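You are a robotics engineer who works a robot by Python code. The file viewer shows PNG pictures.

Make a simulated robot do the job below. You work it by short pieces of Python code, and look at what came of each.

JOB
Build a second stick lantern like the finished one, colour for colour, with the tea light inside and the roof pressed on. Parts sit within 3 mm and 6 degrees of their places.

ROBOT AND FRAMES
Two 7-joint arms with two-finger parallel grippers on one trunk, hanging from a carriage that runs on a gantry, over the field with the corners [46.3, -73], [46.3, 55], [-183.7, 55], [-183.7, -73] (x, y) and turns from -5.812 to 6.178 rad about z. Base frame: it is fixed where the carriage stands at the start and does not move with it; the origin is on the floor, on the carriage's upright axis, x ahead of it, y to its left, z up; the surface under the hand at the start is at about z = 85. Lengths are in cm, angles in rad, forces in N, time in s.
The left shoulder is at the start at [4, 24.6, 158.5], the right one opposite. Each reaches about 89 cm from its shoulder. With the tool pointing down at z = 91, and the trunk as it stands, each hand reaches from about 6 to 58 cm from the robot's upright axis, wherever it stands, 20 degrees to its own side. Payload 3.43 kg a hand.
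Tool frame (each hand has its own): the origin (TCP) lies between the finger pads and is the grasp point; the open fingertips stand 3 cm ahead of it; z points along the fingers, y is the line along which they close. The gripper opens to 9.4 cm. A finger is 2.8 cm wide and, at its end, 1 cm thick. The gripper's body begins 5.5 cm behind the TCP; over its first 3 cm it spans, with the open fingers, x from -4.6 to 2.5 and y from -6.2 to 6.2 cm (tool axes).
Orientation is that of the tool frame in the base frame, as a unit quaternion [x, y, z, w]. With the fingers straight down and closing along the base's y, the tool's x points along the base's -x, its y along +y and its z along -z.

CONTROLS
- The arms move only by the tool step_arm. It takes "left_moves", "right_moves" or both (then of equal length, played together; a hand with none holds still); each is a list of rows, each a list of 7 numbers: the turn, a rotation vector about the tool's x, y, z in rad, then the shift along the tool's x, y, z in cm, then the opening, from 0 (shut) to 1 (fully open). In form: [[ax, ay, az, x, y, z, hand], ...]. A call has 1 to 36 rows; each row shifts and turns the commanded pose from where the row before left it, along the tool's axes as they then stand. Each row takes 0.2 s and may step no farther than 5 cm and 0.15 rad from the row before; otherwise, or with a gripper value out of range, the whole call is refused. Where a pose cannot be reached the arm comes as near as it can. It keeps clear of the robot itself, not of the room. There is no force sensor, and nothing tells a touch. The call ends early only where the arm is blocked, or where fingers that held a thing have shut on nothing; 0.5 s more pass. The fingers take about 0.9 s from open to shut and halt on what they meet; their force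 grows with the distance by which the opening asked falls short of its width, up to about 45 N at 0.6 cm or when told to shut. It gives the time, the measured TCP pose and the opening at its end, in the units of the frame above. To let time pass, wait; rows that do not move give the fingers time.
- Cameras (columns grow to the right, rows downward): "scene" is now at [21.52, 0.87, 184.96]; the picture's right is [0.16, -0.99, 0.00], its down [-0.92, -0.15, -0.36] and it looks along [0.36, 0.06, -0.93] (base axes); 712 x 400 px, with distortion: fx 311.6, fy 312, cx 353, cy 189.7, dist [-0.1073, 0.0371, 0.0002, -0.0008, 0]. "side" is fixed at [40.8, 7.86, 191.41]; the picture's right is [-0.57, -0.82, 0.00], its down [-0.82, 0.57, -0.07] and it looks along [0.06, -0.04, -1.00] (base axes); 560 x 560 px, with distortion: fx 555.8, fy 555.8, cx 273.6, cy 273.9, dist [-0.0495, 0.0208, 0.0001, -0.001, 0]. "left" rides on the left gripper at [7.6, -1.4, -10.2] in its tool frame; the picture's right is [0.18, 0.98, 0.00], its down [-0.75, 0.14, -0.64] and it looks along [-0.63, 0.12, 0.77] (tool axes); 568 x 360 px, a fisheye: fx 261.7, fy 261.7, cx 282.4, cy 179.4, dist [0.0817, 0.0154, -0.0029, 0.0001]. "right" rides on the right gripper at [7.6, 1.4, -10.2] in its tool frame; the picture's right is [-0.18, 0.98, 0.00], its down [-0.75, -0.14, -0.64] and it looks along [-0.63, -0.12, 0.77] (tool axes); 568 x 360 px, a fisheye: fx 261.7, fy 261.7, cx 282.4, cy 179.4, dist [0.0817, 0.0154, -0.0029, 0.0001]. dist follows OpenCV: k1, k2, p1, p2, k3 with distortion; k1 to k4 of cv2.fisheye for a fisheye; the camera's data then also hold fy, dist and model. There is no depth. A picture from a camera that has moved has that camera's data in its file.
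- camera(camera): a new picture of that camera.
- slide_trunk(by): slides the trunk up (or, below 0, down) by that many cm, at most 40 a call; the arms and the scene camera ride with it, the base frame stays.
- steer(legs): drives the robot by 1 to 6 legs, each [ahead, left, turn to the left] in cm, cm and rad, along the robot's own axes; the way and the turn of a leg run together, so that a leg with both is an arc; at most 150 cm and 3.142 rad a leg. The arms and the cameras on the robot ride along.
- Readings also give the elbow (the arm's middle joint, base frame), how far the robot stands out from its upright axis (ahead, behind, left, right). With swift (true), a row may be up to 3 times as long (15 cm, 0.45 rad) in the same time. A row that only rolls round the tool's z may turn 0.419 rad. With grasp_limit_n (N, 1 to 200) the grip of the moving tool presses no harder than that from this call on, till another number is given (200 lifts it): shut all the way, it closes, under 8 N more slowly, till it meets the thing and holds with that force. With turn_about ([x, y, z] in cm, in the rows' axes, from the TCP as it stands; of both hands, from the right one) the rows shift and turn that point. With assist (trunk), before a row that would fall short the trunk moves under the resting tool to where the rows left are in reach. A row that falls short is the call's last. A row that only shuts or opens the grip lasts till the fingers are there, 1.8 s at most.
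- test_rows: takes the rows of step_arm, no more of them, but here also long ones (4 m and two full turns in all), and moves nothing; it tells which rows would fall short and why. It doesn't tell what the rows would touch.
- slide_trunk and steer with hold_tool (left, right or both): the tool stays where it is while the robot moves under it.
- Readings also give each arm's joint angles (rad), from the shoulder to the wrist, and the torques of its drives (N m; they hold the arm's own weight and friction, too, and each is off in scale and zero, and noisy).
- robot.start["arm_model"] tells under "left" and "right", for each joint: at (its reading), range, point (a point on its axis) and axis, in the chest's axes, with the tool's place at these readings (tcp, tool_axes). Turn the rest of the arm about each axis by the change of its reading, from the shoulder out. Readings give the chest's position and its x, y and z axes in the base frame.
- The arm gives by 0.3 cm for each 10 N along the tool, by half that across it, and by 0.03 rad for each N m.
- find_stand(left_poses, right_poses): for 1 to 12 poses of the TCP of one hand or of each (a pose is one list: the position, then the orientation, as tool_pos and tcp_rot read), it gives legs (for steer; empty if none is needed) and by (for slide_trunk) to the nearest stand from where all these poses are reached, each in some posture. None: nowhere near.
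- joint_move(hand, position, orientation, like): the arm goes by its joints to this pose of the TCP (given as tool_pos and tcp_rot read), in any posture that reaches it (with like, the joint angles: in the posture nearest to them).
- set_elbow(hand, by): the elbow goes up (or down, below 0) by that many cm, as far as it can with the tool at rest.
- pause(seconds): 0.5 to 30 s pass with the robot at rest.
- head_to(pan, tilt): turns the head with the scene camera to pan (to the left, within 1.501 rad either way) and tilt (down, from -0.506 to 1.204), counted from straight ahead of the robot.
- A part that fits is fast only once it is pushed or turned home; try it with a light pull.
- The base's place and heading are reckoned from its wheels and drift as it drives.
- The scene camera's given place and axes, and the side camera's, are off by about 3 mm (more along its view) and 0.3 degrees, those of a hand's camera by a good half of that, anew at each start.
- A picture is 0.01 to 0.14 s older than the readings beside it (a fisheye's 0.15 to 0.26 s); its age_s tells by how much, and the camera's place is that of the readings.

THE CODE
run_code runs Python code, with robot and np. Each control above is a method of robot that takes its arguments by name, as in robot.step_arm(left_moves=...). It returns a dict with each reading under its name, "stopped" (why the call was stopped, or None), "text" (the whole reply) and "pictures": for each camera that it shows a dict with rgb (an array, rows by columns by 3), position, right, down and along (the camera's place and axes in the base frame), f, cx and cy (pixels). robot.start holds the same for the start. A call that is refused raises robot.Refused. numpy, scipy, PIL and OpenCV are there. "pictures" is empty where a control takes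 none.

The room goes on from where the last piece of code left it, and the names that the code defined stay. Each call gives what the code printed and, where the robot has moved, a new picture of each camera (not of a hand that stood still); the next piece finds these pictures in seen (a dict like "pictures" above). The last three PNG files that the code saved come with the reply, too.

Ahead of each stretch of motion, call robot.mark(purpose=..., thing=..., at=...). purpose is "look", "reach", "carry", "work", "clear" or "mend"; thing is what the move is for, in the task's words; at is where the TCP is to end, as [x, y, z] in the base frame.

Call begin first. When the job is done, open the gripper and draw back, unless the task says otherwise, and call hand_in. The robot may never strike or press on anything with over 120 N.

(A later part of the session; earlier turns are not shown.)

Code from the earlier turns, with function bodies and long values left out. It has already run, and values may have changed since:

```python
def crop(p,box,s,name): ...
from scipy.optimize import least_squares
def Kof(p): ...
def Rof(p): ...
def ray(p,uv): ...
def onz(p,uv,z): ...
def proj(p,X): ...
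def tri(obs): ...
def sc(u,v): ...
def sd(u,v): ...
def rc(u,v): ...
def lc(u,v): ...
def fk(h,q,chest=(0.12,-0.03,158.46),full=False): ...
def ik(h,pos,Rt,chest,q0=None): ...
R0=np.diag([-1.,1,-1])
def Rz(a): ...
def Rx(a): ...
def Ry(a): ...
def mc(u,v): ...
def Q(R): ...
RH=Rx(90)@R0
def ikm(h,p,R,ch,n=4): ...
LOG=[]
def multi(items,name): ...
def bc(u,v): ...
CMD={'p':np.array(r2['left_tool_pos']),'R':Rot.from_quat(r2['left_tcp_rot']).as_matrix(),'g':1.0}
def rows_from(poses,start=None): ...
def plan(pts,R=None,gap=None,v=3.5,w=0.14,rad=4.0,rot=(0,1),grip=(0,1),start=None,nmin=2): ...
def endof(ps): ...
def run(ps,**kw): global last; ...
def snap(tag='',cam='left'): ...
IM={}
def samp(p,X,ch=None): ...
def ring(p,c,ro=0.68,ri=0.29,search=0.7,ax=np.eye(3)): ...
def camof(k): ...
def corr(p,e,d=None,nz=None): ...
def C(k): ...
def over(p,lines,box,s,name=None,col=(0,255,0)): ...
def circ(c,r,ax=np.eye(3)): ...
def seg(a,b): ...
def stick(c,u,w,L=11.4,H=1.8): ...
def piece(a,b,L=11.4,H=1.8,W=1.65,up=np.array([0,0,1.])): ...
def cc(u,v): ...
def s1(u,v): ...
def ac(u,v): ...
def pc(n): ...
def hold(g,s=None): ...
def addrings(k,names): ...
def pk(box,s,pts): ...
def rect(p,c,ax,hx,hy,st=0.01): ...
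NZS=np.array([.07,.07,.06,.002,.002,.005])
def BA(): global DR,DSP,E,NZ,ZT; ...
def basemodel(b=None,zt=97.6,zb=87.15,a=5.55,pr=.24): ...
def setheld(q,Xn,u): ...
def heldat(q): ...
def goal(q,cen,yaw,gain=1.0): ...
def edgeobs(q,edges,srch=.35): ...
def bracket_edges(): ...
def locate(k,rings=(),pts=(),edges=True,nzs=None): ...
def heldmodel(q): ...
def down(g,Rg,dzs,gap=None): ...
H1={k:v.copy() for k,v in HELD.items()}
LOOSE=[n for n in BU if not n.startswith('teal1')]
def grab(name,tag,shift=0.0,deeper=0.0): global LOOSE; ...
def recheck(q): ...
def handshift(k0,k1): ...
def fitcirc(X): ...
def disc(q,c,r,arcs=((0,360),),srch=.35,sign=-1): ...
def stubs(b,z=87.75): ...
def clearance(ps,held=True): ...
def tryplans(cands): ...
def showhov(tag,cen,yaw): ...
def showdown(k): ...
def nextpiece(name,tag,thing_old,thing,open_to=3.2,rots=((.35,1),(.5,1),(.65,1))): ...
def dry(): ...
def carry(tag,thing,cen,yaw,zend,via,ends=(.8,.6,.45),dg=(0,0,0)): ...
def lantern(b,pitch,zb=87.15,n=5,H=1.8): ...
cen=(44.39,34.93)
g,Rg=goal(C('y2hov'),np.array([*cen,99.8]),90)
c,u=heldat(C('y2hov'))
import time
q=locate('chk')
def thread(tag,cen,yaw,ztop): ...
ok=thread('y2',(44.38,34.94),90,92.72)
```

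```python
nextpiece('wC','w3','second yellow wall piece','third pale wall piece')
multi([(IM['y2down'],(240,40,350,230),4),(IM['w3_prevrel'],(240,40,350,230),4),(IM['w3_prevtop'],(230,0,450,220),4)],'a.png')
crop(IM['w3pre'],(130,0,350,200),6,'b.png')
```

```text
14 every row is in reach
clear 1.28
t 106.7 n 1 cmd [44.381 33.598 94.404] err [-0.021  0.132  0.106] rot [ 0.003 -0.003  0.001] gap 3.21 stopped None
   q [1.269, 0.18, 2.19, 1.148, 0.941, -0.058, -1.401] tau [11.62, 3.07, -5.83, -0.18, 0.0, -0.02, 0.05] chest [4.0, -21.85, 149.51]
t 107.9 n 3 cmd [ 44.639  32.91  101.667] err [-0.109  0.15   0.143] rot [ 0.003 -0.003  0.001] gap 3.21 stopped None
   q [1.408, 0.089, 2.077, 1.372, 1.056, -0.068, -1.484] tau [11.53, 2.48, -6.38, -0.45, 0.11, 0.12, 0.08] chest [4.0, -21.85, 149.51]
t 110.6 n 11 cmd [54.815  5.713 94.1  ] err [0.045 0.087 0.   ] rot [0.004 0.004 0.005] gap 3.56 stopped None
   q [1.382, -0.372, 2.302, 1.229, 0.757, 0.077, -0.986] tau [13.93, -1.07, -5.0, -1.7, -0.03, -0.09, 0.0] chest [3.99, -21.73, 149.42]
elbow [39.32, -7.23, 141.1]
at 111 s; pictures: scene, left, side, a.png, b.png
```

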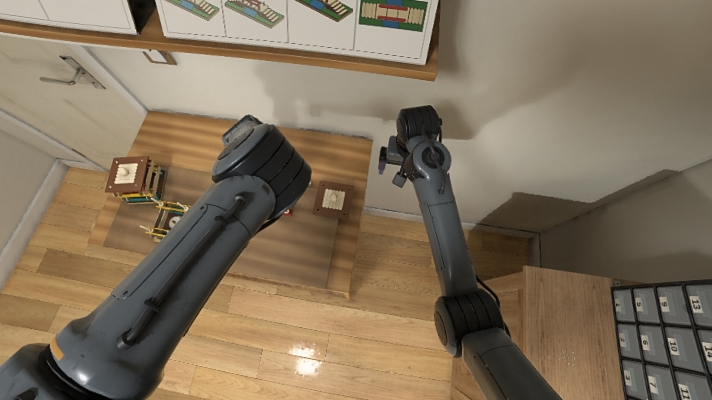

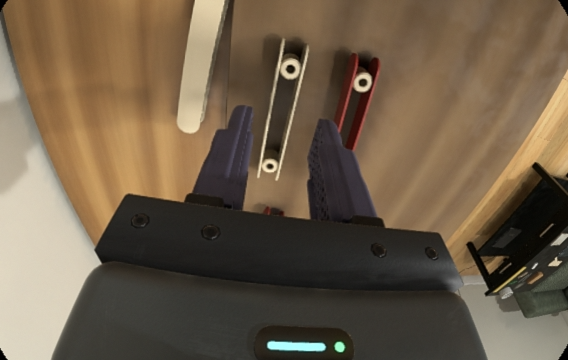

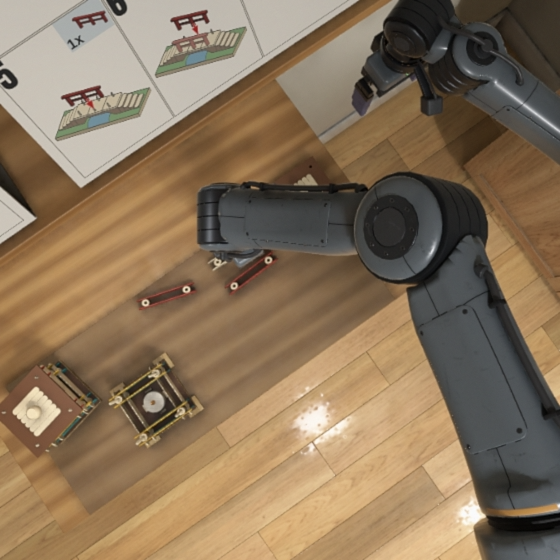

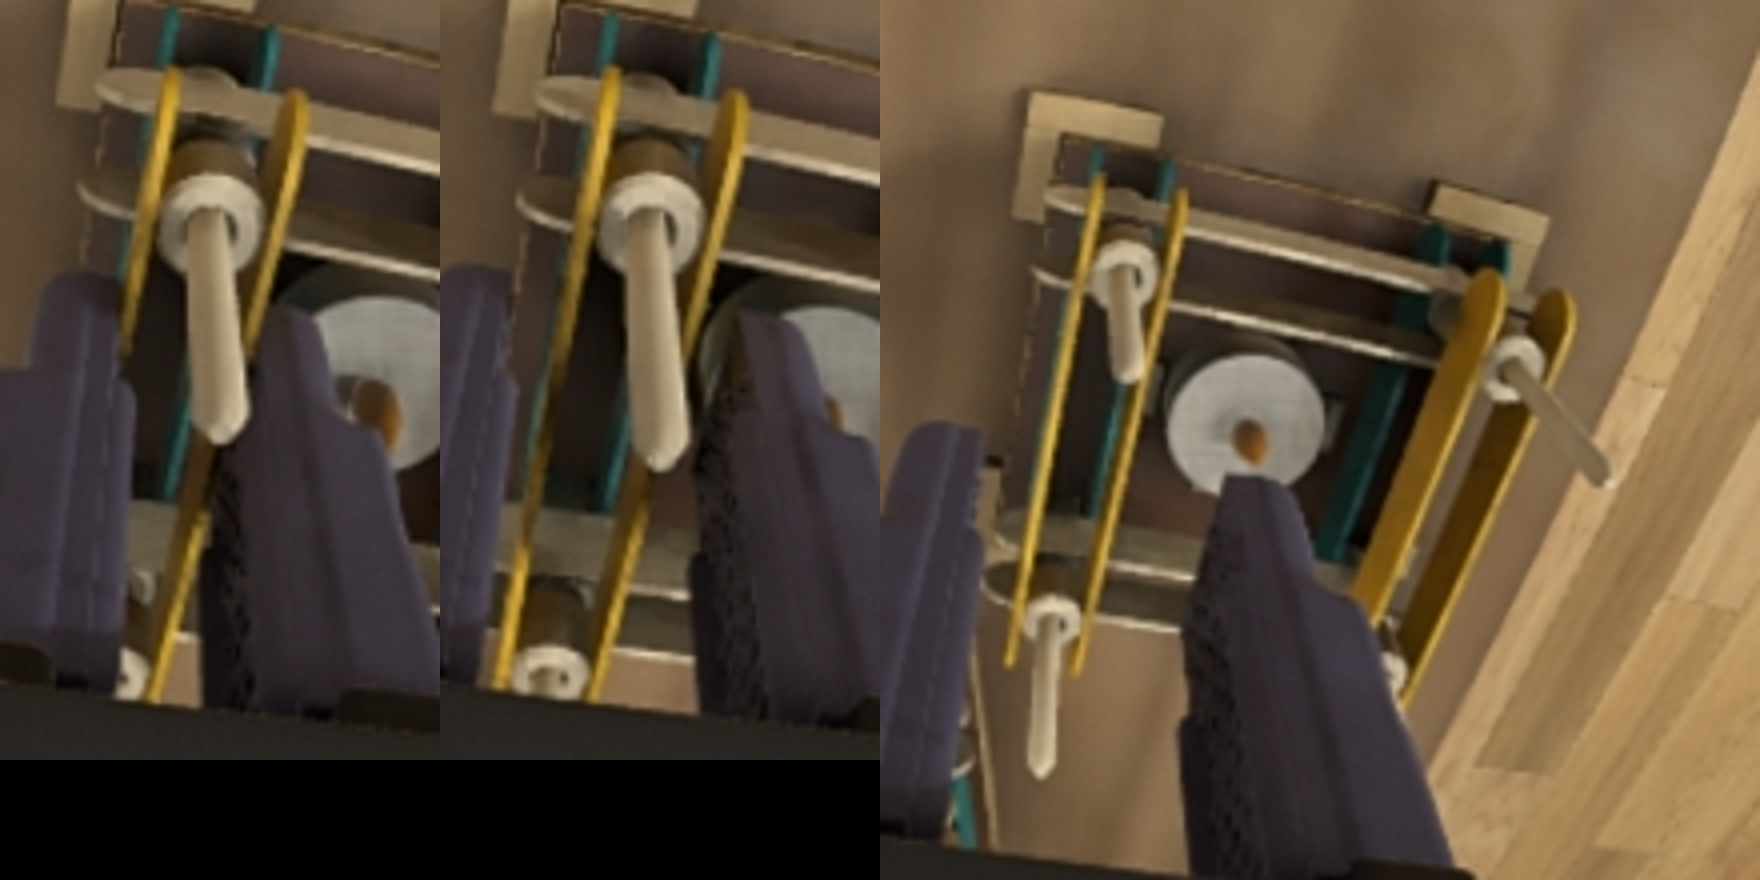

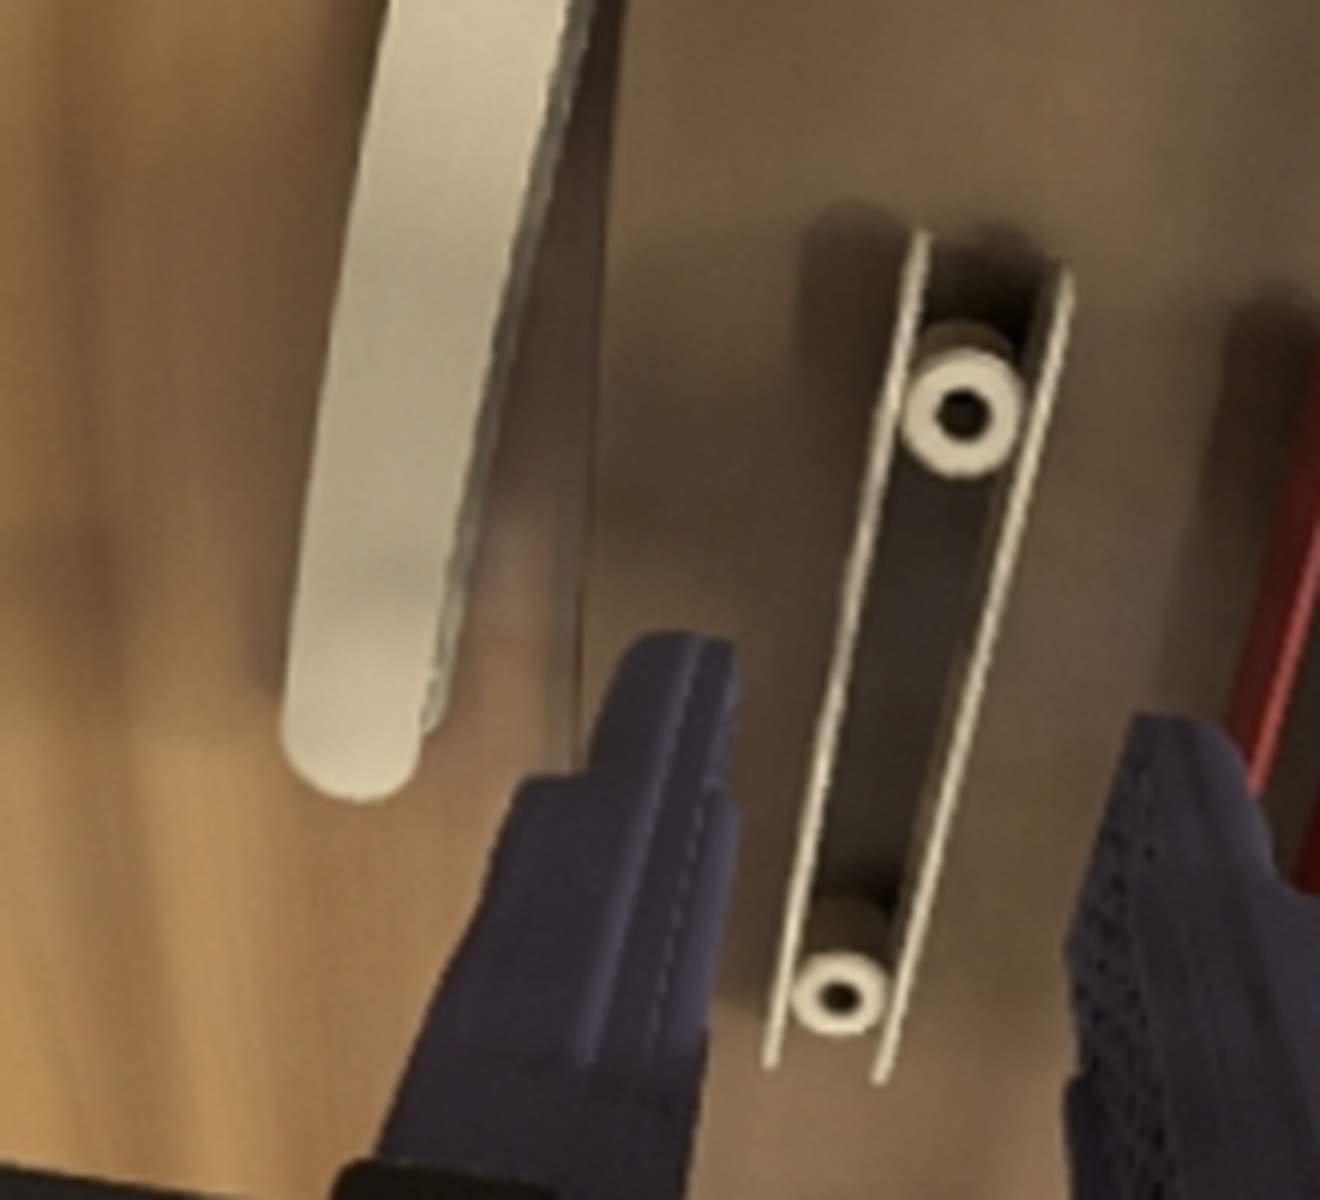

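```python
_showhov=showhov
def showhov(tag,cen,yaw): time.sleep(.4);_showhov(tag,cen,yaw)
t=robot.test_rows(left_moves=rows_from(plan([CMD['p']+[0,-.1,-4.6]],v=2.5)))['text'];print(t);assert 'every row' in t
grab('wC','w3',deeper=.08)
B=[40.34,34.95,0]
carry('w3','third pale wall piece',(40.35,38.94),180,96.4,(46,22),ends=(.85,.7))
```

```text
every row is in reach
locate w3pre 0 edges ['wC+', 'wC-', 'red2-'] nz [-0.066  0.012  0.006] [0.028 1.011 2.992] rms 0.19
seen vs map [0.005 0.007 0.   ] [-0.002 -0.004  0.   ]
held centre [54.75   6.884 92.397] off [-0.005 -0.028  4.649] yaw off 0.4 pitch 0.24
grip at [54.812  5.74  89.451]
t 113.4 n 4 cmd [54.812  5.74  89.52 ] err [-0.062  0.11   0.34 ] rot [-0.004  0.001  0.004] gap 1.67 stopped None
   q [1.271, -0.305, 2.306, 1.059, 0.714, 0.099, -0.953] tau [13.35, -0.13, -4.18, -1.75, 0.05, -0.06, 0.02] chest [3.99, -21.73, 149.41]
locate w3grip 0 edges ['red2-'] nz [-0.041  0.088  0.04 ] [ 1.104  0.693 -1.82 ] rms 0.27
near ring [ 0.101 -0.062  0.   ] [292.388  94.609] [0.653 0.294 0.069] 0.7921255826950073
{'n': array([ 0.495, -4.201, 12.62 ]), 'u': array([-0.185,  0.752,  0.633]), 'uv': array([292.388,  94.609])}
held centre [54.893  6.847 87.734] off [ 14.543 -32.093 -12.366] yaw off -92.44 pitch -0.2
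[ 41.46   38.907 101.886]
17 every row is in reach
clear 0.69
t 117.3 n 17 cmd [ 41.46   38.907 101.886] err [-0.17   0.243  0.064] rot [ 0.004  0.002 -0.004] gap 1.63 stopped None
   q [1.457, 0.295, 2.178, 1.306, 0.984, 0.04, -0.077] tau [10.8, 2.08, -6.31, -1.19, -0.12, 0.04, 0.06] chest [3.97, -21.64, 149.5]
locate w3hov 20 edges ['red1-', 'red2+'] nz [-0.2   -0.092  0.04 ] [-2.63   4.283  0.546] rms 0.29
held centre [39.953 39.044 99.986] off [-0.397  0.104 -0.014] yaw off -0.05 pitch 0.27
ring moved in hand [0.02  0.007 0.   ] [-0.059 -0.388] [0.642 0.296 0.055]
far ring [ 0.411 -7.729  0.   ] [36.028 -3.898  1.016] 0.3551192581653595
at 117 s; pictures: scene, left, side, a.png
```

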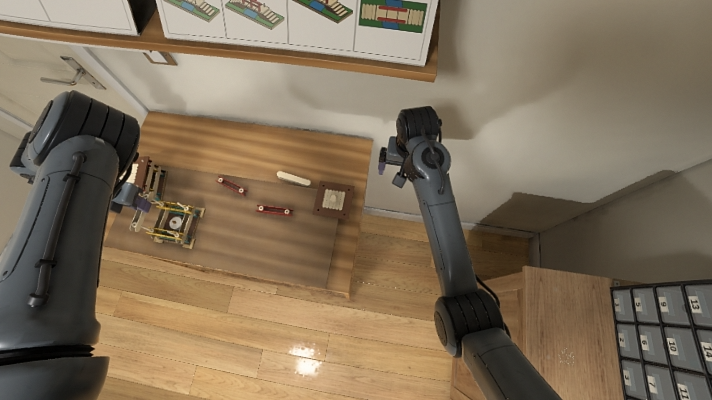

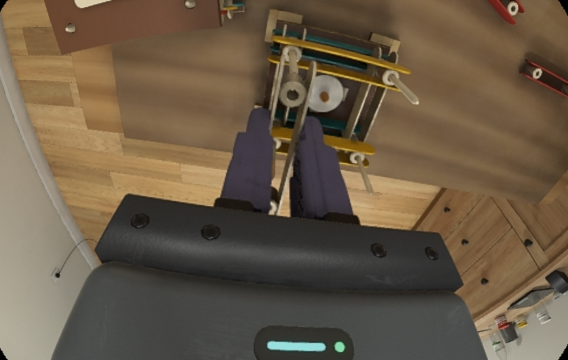

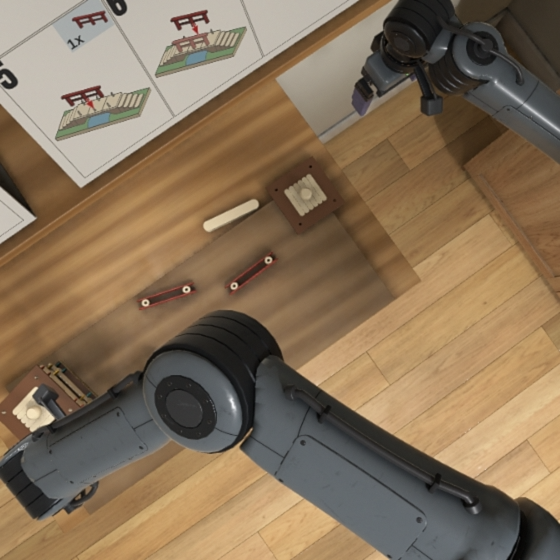

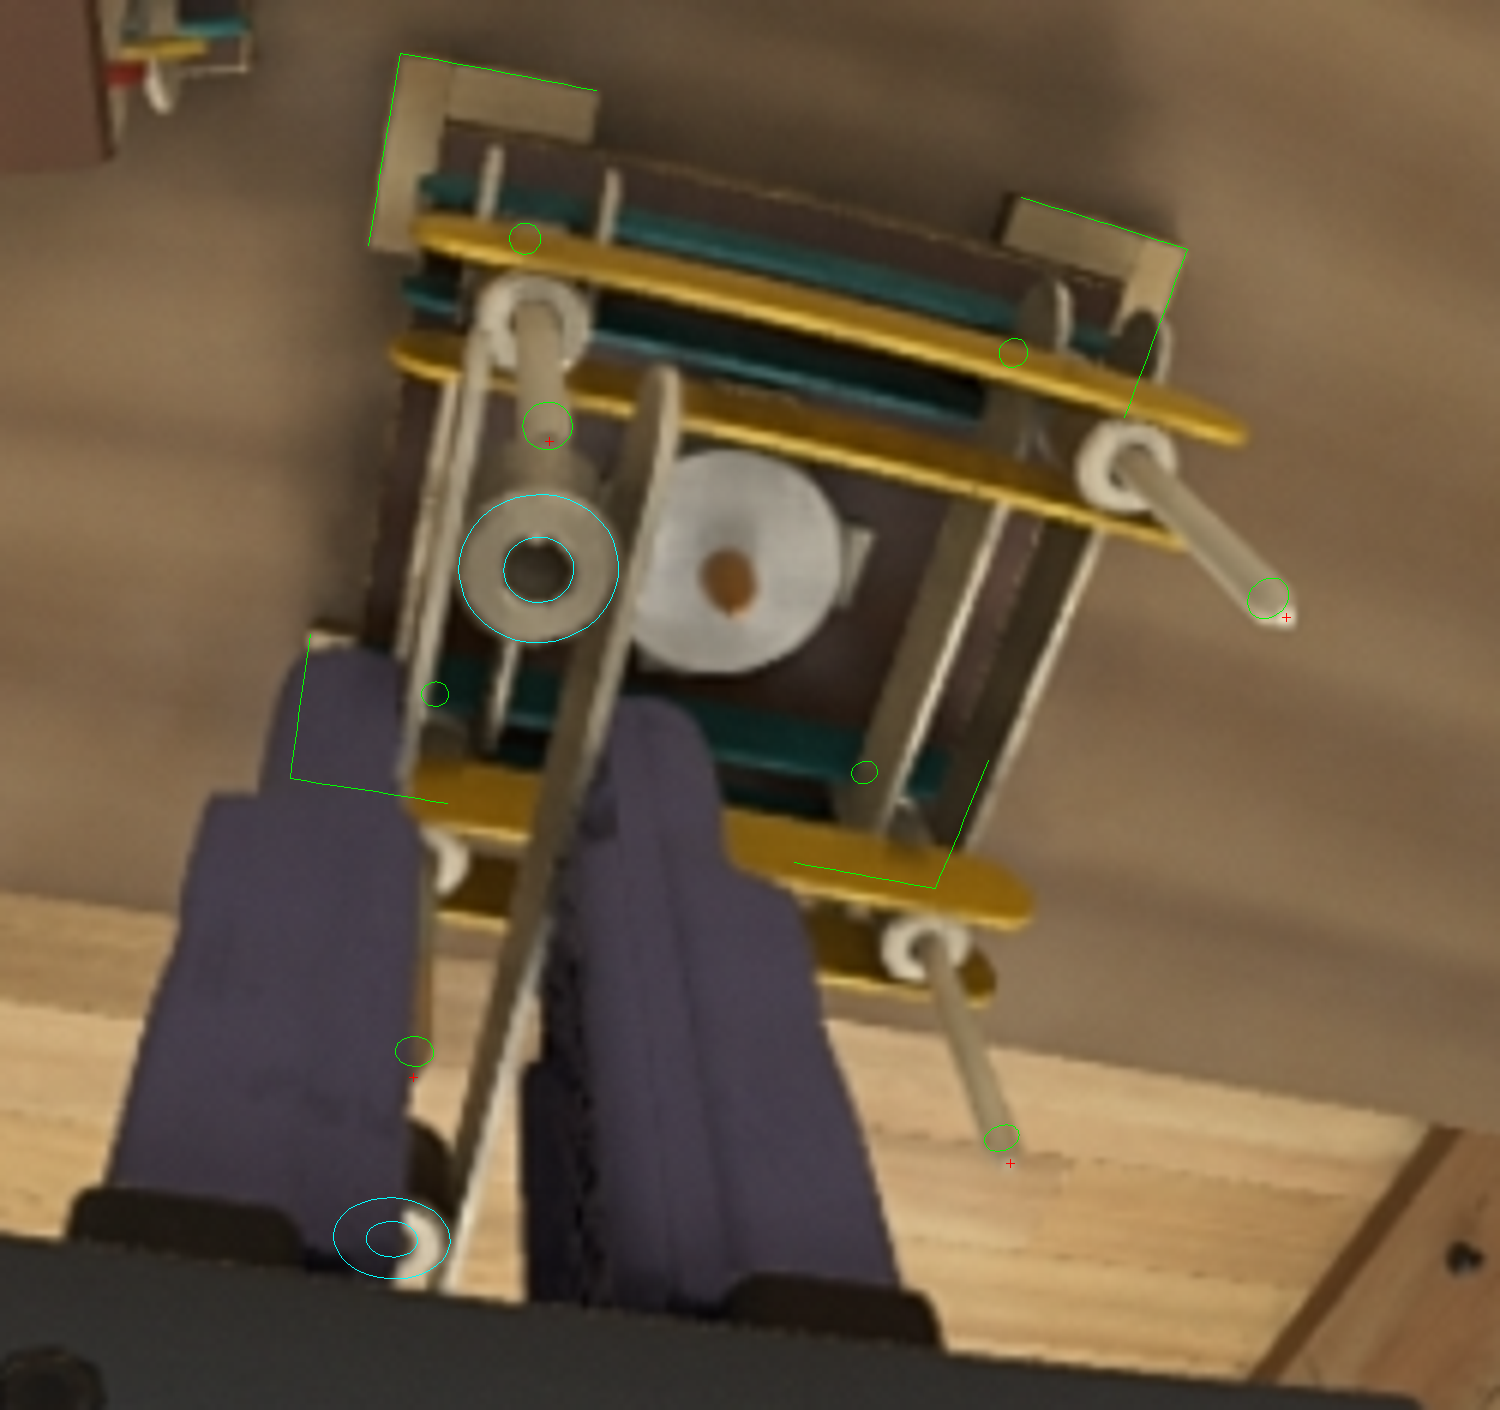

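```python
def refine(tag,cen,yaw,ztop,gain=.8):
    q=C(tag+'hov');c,u=heldat(q);t=np.array([*(c[:2]+gain*(np.array(cen)-c[:2])),99.8])
    g,Rg=goal(q,t,yaw);run([((g+CMD['p'])/2,Rg,0.0),(g,Rg,0.0)])
    showhov(tag,cen,yaw);c,u=heldat(C(tag+'hov'))
    if np.linalg.norm(c[:2]-cen)<.17:
        dry();ok=thread(tag,cen,yaw,ztop);showdown(tag+('down' if ok else 'in'))
B=[40.31,34.95,0]
refine('w3',(40.31,38.95),180,94.62)
```

```text
held centre [39.953 39.044 99.986] off [-0.286  0.075  0.186] yaw off -0.05 pitch 0.27
t 118.0 n 2 cmd [ 41.746  38.833 101.7  ] err [0.014 0.097 0.17 ] rot [ 0.006  0.002 -0.005] gap 1.63 stopped None
   q [1.456, 0.291, 2.182, 1.299, 0.981, 0.042, -0.068] tau [10.81, 0.84, -6.12, -0.46, -0.12, -0.08, 0.02] chest [3.97, -21.64, 149.51]
locate w3hov 20 edges ['red1-', 'red2+'] nz [-0.195 -0.044 -0.032] [-0.178  4.222 -0.546] rms 0.26
held centre [40.364 38.956 99.934] off [ 0.054  0.006 -0.066] yaw off -0.18 pitch 0.37
ring moved in hand [0.02  0.007 0.   ] [-0.064 -0.391] [0.641 0.295 0.054]
far ring [  30.566 -563.064    0.   ] [  0.933 563.773   0.082] 0.3558604121208191
every row is in reach
held centre [40.364 38.956 99.934] off [0.054 0.006 0.   ] yaw off -0.18 pitch 0.37
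t 119.8 n 7 cmd [41.692 38.832 99.567] err [0.018 0.078 0.223] rot [-0.002  0.002 -0.   ] gap 1.63 stopped None
   q [1.41, 0.318, 2.217, 1.234, 0.963, 0.042, -0.038] tau [10.49, 2.45, -5.73, -1.25, -0.08, -0.15, 0.1] chest [3.97, -21.64, 149.51]
locate w3in 7 edges [] nz [-0.    -0.058  0.006] [-1.195  0.022  1.109] rms 0.18
held centre [40.693 38.932 97.751] off [ 0.383 -0.018 -0.049] yaw off 0.43 pitch 0.05
shift in hand [(0, 0, 0.95), (0, 0, 1.0)]
t 120.9 n 4 cmd [41.692 38.832 96.387] err [-0.092  0.278  0.143] rot [-0.004  0.002  0.002] gap 1.63 stopped None
   q [1.333, 0.347, 2.269, 1.133, 0.927, 0.04, 0.005] tau [10.87, 3.57, -6.01, -0.94, -0.22, -0.05, 0.01] chest [3.97, -21.65, 149.51]
locate w3down 6 edges [] nz [-0.    -0.111 -0.007] [-1.772 -0.066  1.67 ] rms 0.19
held centre [40.665 38.97  94.442] off [ 0.355  0.02  -0.178] yaw off 0.47 pitch -0.04
at 121 s; pictures: scene, left, side, a.png
```

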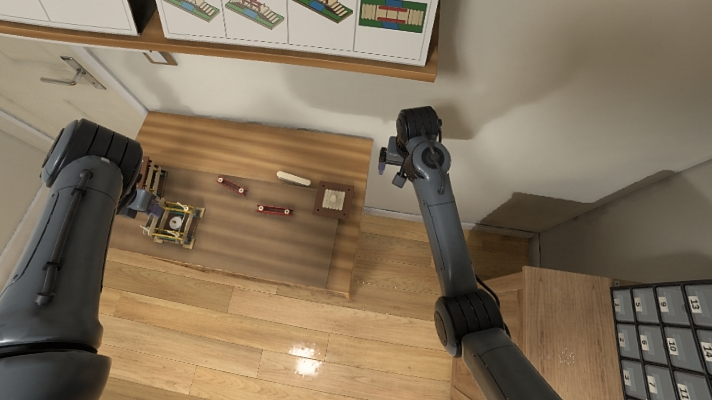

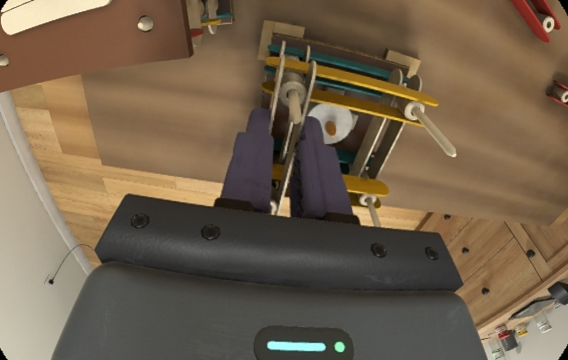

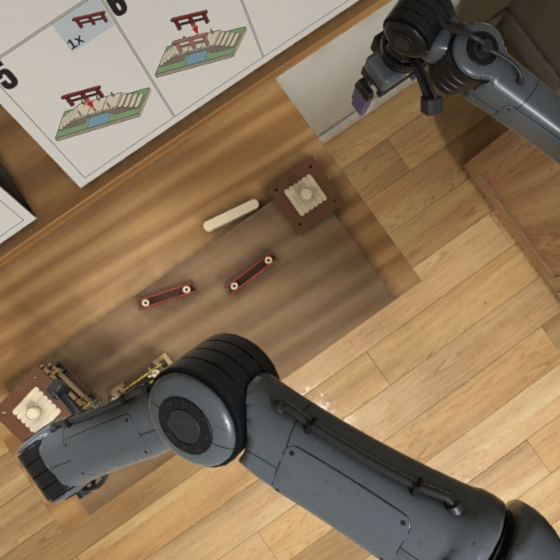

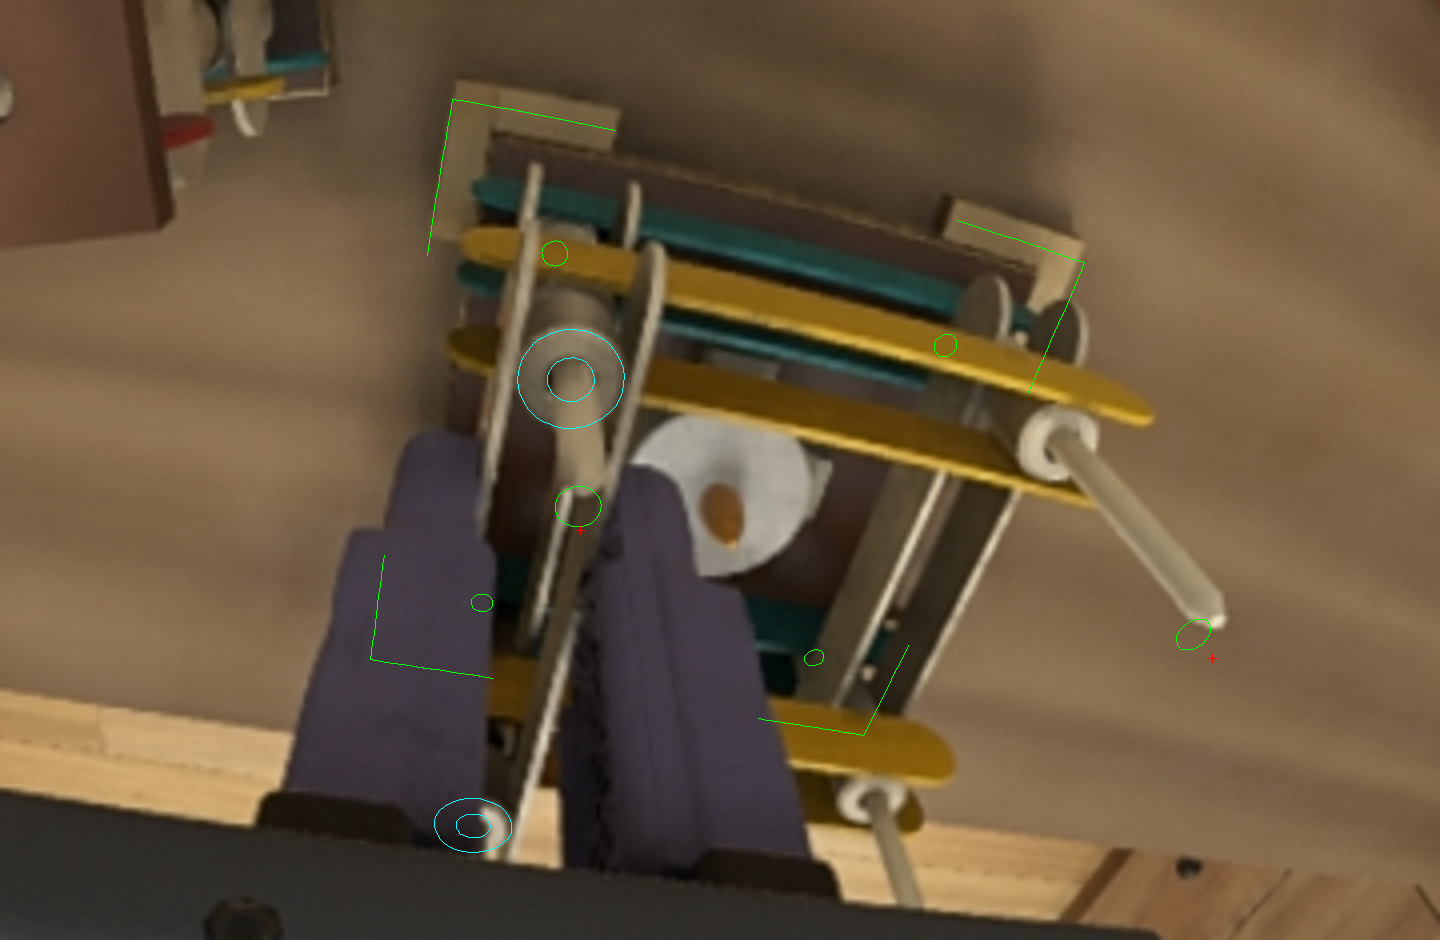

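```python
from scipy.ndimage import gaussian_filter1d as gf
def outline(L=11.4,H=1.85):
    r=H/2;a=L/2-r;o=[]
    for s in(1,-1):
        o+=[((x,s*r),(0,s)) for x in np.linspace(-a,a,20)]
        o+=[((s*(a+r*np.cos(t)),r*np.sin(t)),(s*np.cos(t),np.sin(t))) for t in np.linspace(-1.3,1.3,11)]
    return o
def stickobs(q,c,u,w,srch=.3,L=11.4,H=1.85,thr=12):
    out=[];t=np.arange(-srch-.1,srch+.101,.01)
    for (x,y),(nx,ny) in outline(L,H):
        X=c+x*u+y*w;n=nx*u+ny*w;uv=proj(q,X);Hh,Ww=q['rgb'].shape[:2]
        if not(5<uv[0]<Ww-5 and 5<uv[1]<Hh-5): continue
        I=samp(q,X+t[:,None]*n)[:,1];d=-gf(I,4,order=1);j=10+np.argmax(d[10:-10])
        if I[j-10]-I[j+10]>thr: out.append(((x,y),(nx,ny),proj(q,X+t[j]*n)))
    return out
x=np.array([60.9,3.6,86.7,80.6,11.4,1.85])
ks=['L0','R0','LA','LB','side0','w3pre','y2pre','t2pre']
for it in range(2):
    u=Rz(x[3])@[1,0,0];w=Rz(x[3])@[0,1,0];ob={k:stickobs(C(k),x[:3],u,w) for k in ks}
    def f(x):
        r=[];Z=Rz(x[3])
        for k in ks:
            X=(onz(C(k),[o[2] for o in ob[k]],x[2])-x[:3])@Z
            r+=list(np.hypot(np.maximum(np.abs(X[:,0])-(x[4]-x[5])/2,0),X[:,1])-x[5]/2)
        return np.array(r)
    s=least_squares(f,x,loss='cauchy',f_scale=.04);x=s.x;print(x,np.median(np.abs(s.fun)))
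LY=x.copy()
print('mat edge',onz(C('w3pre'),pk((130,0),6,[(625,20),(602,300),(578,650)]),85.9))
Rl=Rz(LY[3])@R0;pl=np.array([LY[0],LY[1],LY[2]-.7+3]);p0=CMD['p'];gg=.33
for a in(0,-10,-20):
  for roll in(0,180):
    Rh=Rz(a)@RH@Rz(roll);ph=np.array([40.35,30.95-.85,93.72])-2.3*Rh[:,2]
    seq=[(p0+[0,0,5.5],CMD['R'],gg),(np.array([48,25,102.]),Rz(150)@R0,gg),(pl+[0,0,5],Rl,gg),(pl,Rl,gg),(pl+[0,0,6],Rl,gg),(ph+[0,-3,6],Rh,gg),(ph+[0,0,5.5],Rh,gg),(ph,Rh,gg),(ph-4*Rh[:,2],Rh,gg)]
    print(a,roll,robot.test_rows(left_moves=rows_from(seq))['text'])
```

```text
[60.971  3.716 86.678 80.632 11.468  1.891] 0.023435699840787638
[60.972  3.713 86.678 80.656 11.48   1.89 ] 0.02270660081623055
mat edge [[58.836 -0.508 85.9  ]
 [58.835  2.65  85.9  ]
 [58.871  7.206 85.9  ]]
0 0 left hand would fall short: row 6, 7, 8, 9 (row 6: joint 6 at its end (1 is at the shoulder); short by 11.3 cm and 0.768 rad; another posture of the arm reaches the last pose; with assist the robot looks for a place from which the rows are in reach)
0 180 every row is in reach
-10 0 left hand would fall short: row 6, 7 (row 6: joint 6 at its end (1 is at the shoulder); short by 8.4 cm and 0.611 rad; another posture of the arm reaches the last pose; with assist the robot looks for a place from which the rows are in reach)
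-10 180 every row is in reach
-20 0 left hand would fall short: row 6 (row 6: joint 6 at its end (1 is at the shoulder); short by 4.6 cm and 0.332 rad; another posture of the arm reaches the last pose; with assist the robot looks for a place from which the rows are in reach)
-20 180 every row is in reach
at 121 s; pictures: scene, side
```

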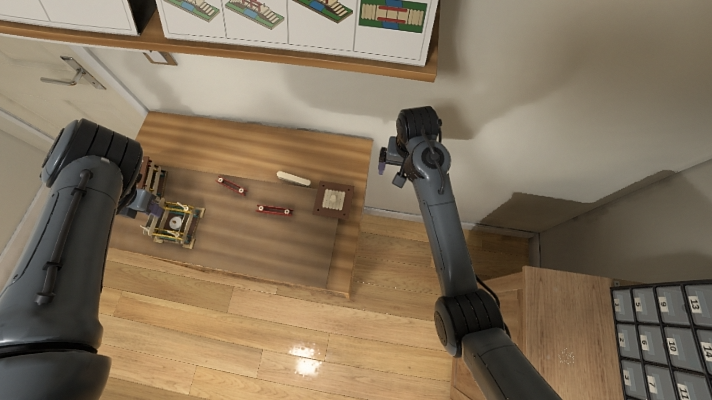

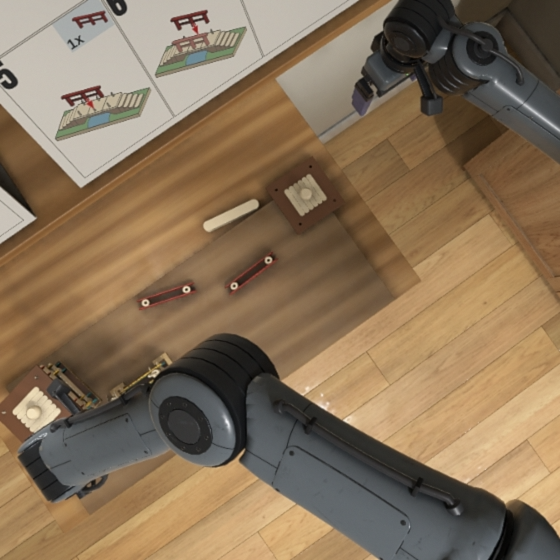

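```python
p0=CMD['p'].copy();top=np.array([p0[0],p0[1],102.0]);h=hold(3.2)
tg=pl+[.12,-.12,0]
ps=tryplans([plan([top,(48.5,26,101.8),tg+[0,0,9],tg+[0,0,3.5]],Rl,gap=3.2,rad=[2,4,4],rot=r,start=endof(h)) for r in((.15,.95),)])
cl=clearance(ps,False);print(cl);assert cl>.6
robot.mark(purpose="clear",thing="third pale wall piece",at=top.round(1).tolist())
run(h);snap('w4_prevrel')
k=next(i for i,x in enumerate(ps) if x[0][2]>100.8)+1
run(ps[:k]);snap('w4_prevtop')
robot.mark(purpose="reach",thing="pale wall piece lying on its side",at=tg.round(1).tolist())
run(ps[k:]);time.sleep(.3);snap('w4pre');print(last['left_elbow'])
multi([(IM['w3down'],(240,40,350,230),4),(IM['w4_prevrel'],(240,40,350,230),4),(IM['w4_prevtop'],(230,0,450,220),4)],'a.png')
q=locate('w4pre',LOOSE,edges=False)
u=Rz(LY[3])@[1,0,0];w=Rz(LY[3])@[0,1,0]
over(q,[stick(LY[:3],u,w,11.48,1.89)],(170,20,420,230),6,'b.png')
```

```text
18 every row is in reach
0.86
t 121.7 n 1 cmd [41.692 38.832 96.387] err [-0.042  0.268  0.133] rot [0.006 0.    0.004] gap 3.23 stopped None
   q [1.333, 0.339, 2.265, 1.14, 0.918, 0.037, 0.007] tau [10.74, 3.17, -5.81, -1.1, 0.01, 0.01, 0.08] chest [3.97, -21.64, 149.5]
t 122.8 n 3 cmd [ 42.68   36.97  101.971] err [-0.13   0.08   0.139] rot [0.006 0.    0.004] gap 3.23 stopped None
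   q [1.485, 0.244, 2.197, 1.351, 0.956, 0.045, -0.058] tau [11.21, 1.52, -6.16, -1.24, 0.02, 0.03, 0.09] chest [3.96, -21.63, 149.47]
t 126.2 n 15 cmd [61.092  3.593 92.478] err [-0.002  0.077  0.122] rot [ 0.003 -0.     0.005] gap 3.23 stopped None
   q [1.21, -0.253, 2.093, 0.721, 0.894, 0.185, -0.787] tau [13.87, -0.17, -3.94, -2.21, 0.1, 0.07, 0.03] chest [4.03, -21.82, 149.46]
[39.05, -3.1, 136.15]
locate w4pre 0 edges ['red2+', 'red2-'] nz [-0.015  0.015 -0.029] [-0.3   -0.197  3.455] rms 0.58
at 126 s; pictures: scene, left, side, a.png, b.png
```

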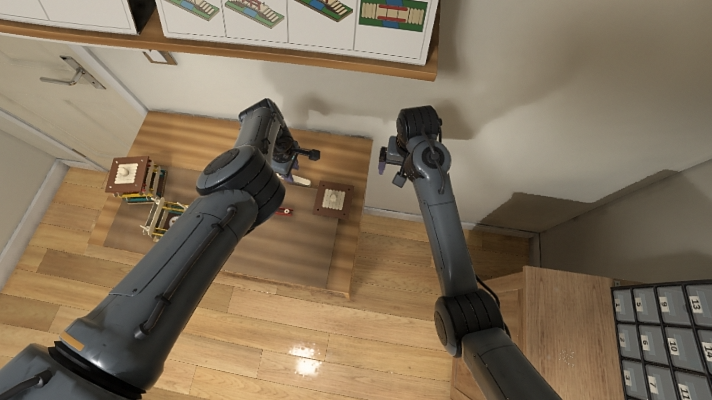

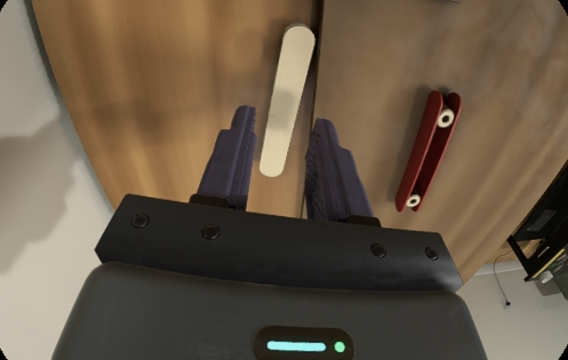

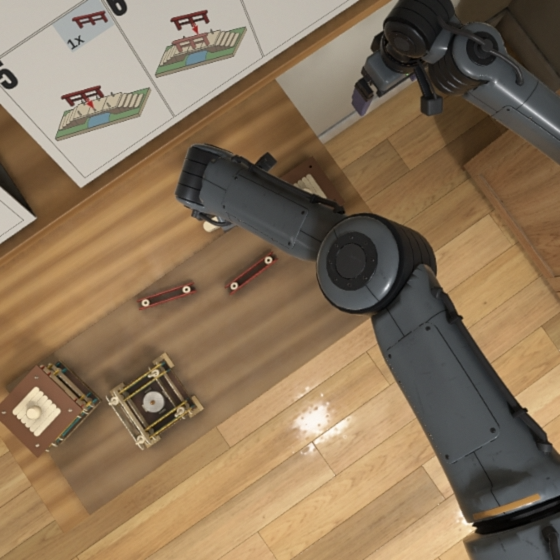

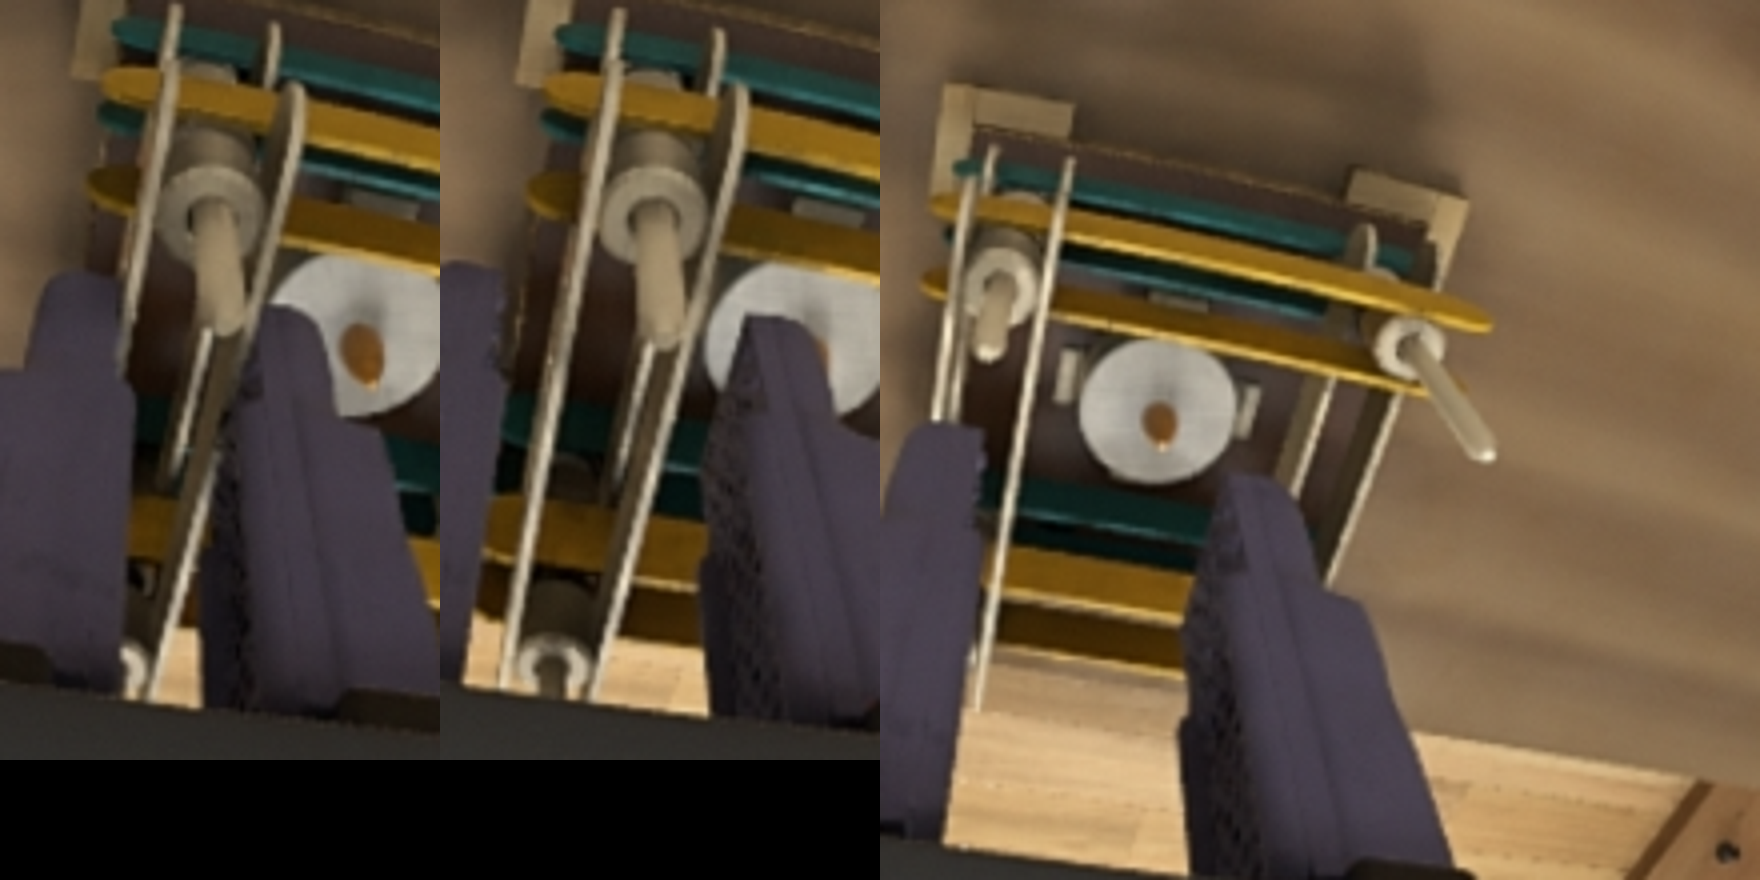

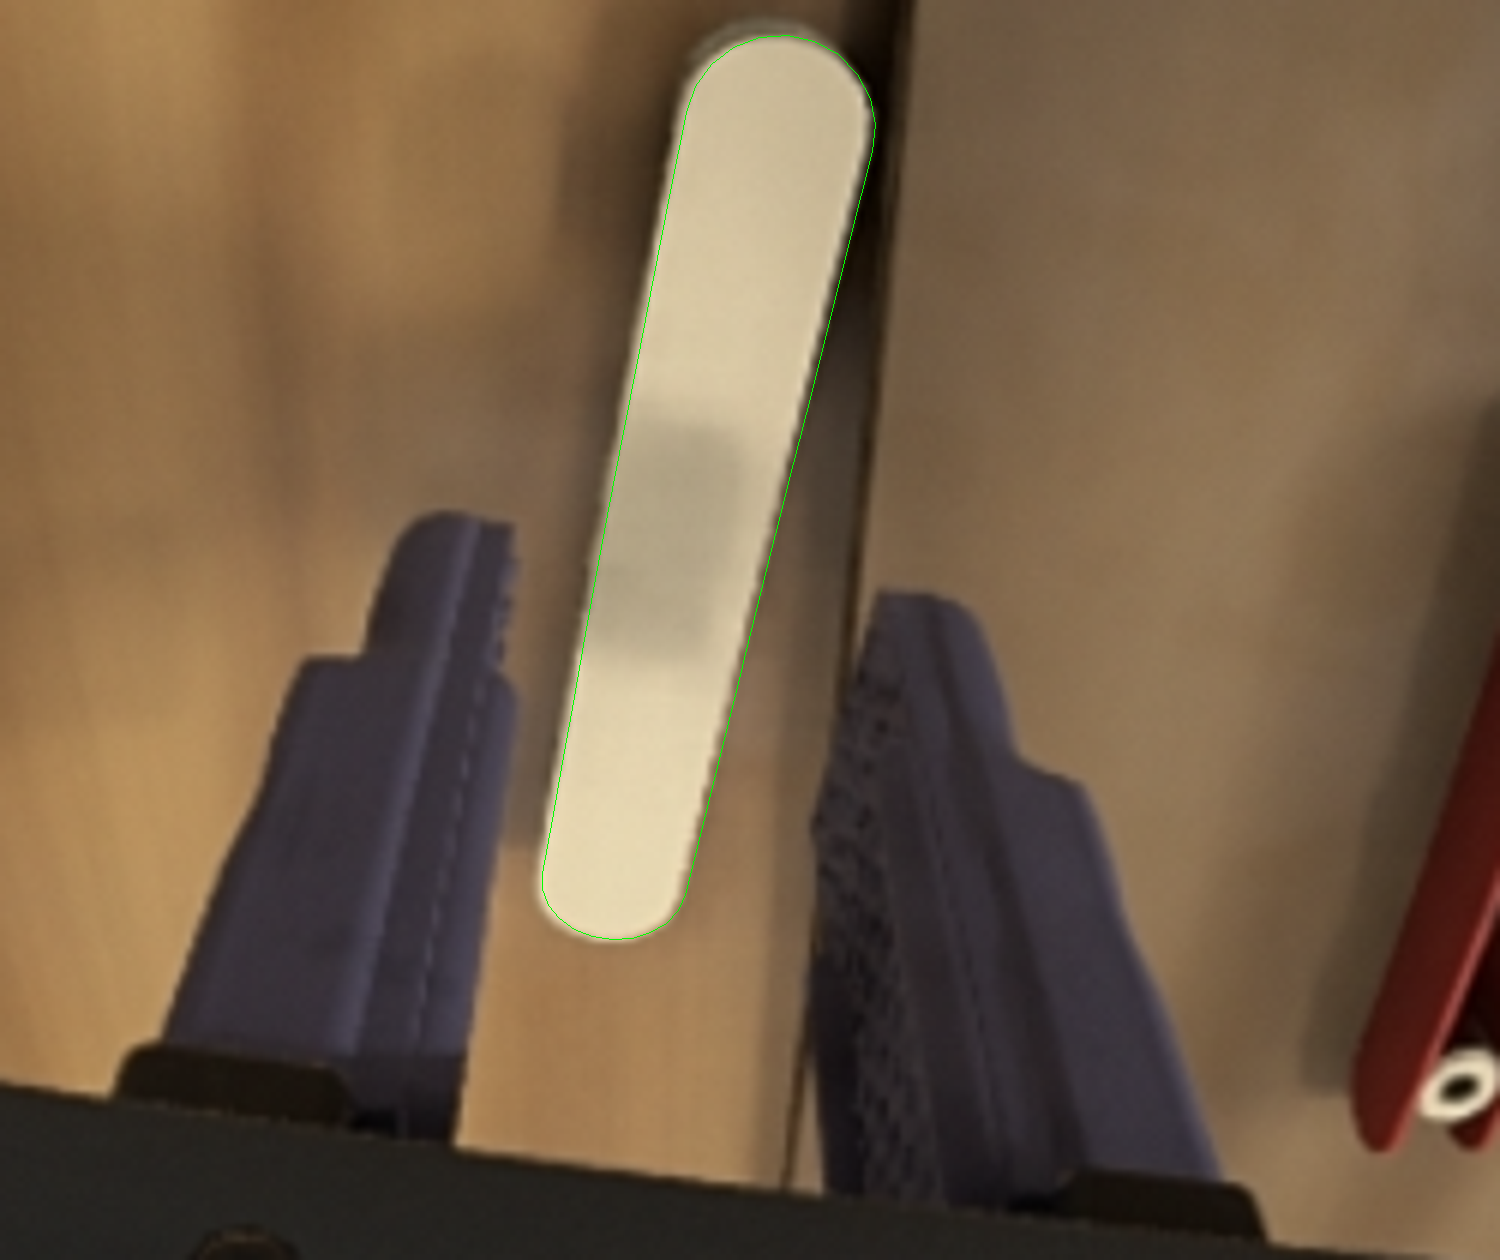

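```python
def locstick(k,c,u,w,L=11.48,H=1.89,keep=lambda o:True):
    nz=NZ.get(k,np.zeros(6))
    for it in range(2):
        ob=[o for o in stickobs(corr(IM[k],E['left'],None,nz),c,u,w,.25,L,H,thr=20) if keep(o)]
        def f(x):
            X=onz(corr(IM[k],E['left'],None,x),[o[2] for o in ob],c[2])-c
            r=(np.hypot(np.maximum(np.abs(X@u)-(L-H)/2,0),X@w)-H/2)/.04
            return np.r_[np.sign(r)*np.sqrt(2*np.log1p(r*r/2)),x/NZS]
        nz=least_squares(f,nz,x_scale=NZS).x
    NZ[k]=nz;print(len(ob),nz[:3],nz[3:]*1000);return C(k)
q=locstick('w4pre',LY[:3],u,w)
ref=q['position']+Rof(q)@(H1['n']+3*H1['u']);ud=Rof(q)@H1['u'];print('ref',ref,ref-CMD['p'],np.degrees(np.arctan2(ud[1],ud[0])))
tp=pk((170,20),6,[(517,521),(877,591)])
for z in(89.3,89.5,89.7):
    X=onz(q,tp,z);print(z,X.mean(0),np.linalg.norm(X[0]-X[1]),(X.mean(0)-ref)@u,(X.mean(0)-ref)@w)
tp=[(200.5,99),(367,128.5)];q0=C('LB');r0=q0['position']+Rof(q0)@(H1['n']+3*H1['u'])
for dz in(1,1.2,1.4):
    X=onz(q0,tp,r0[2]-dz);print(dz,np.linalg.norm(X[0]-X[1]),X.mean(0)-r0)
```

```text
62 [-0.065  0.019 -0.044] [-0.58   0.965  3.917]
ref [61.07   3.812 90.799] [-0.022  0.218 -1.679] 81.09085969633185
89.3 [60.823  2.476 89.3  ] 3.508334736511718 -1.3585243607961583 0.02646984518185005
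89.5 [60.829  2.381 89.5  ] 3.457027406564996 -1.4509541435110314 0.0049626877057834
89.7 [60.836  2.286 89.7  ] 3.405720076618273 -1.5433839262259046 -0.016544469770283326
1 9.560974842894023 [-1.569  0.021 -1.   ]
1.2 9.706120005967689 [-1.476  0.043 -1.2  ]
1.4 9.851265169041355 [-1.383  0.064 -1.4  ]
at 126 s; pictures: none, as the robot has not moved
```

```python
g=CMD['p']+[-.1,-.08,-3.66];Rg=Rz(-.35)@CMD['R']
ps=plan([g],Rg,v=1.6);t=robot.test_rows(left_moves=rows_from(ps))['text'];print(t);assert 'every row' in t
run(ps+hold(0,endof(ps)),grasp_limit_n=18);time.sleep(.3)
snap('w4grip');q=locate('w4grip',LOOSE,edges=False)
ref=q['position']+Rof(q)@(H1['n']+3*H1['u']);print('ref',ref)
over(q,[stick(LY[:3],u,w,11.48,1.89)],(170,20,420,230),6,'b.png')
```

```text
every row is in reach
t 128.7 n 5 cmd [60.992  3.513 88.818] err [-0.082  0.167  0.282] rot [0.    0.    0.005] gap 1.77 stopped None
   q [1.108, -0.141, 2.142, 0.476, 0.843, 0.278, -0.745] tau [13.69, -0.84, -2.5, -3.01, -0.21, -0.33, 0.0] chest [4.04, -21.81, 149.46]
locate w4grip 0 edges ['red2-'] nz [-0.008 -0.039 -0.011] [-0.457 -0.058  2.56 ] rms 0.11
ref [61.069  3.764 87.358]
at 129 s; pictures: scene, left, side, b.png
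```

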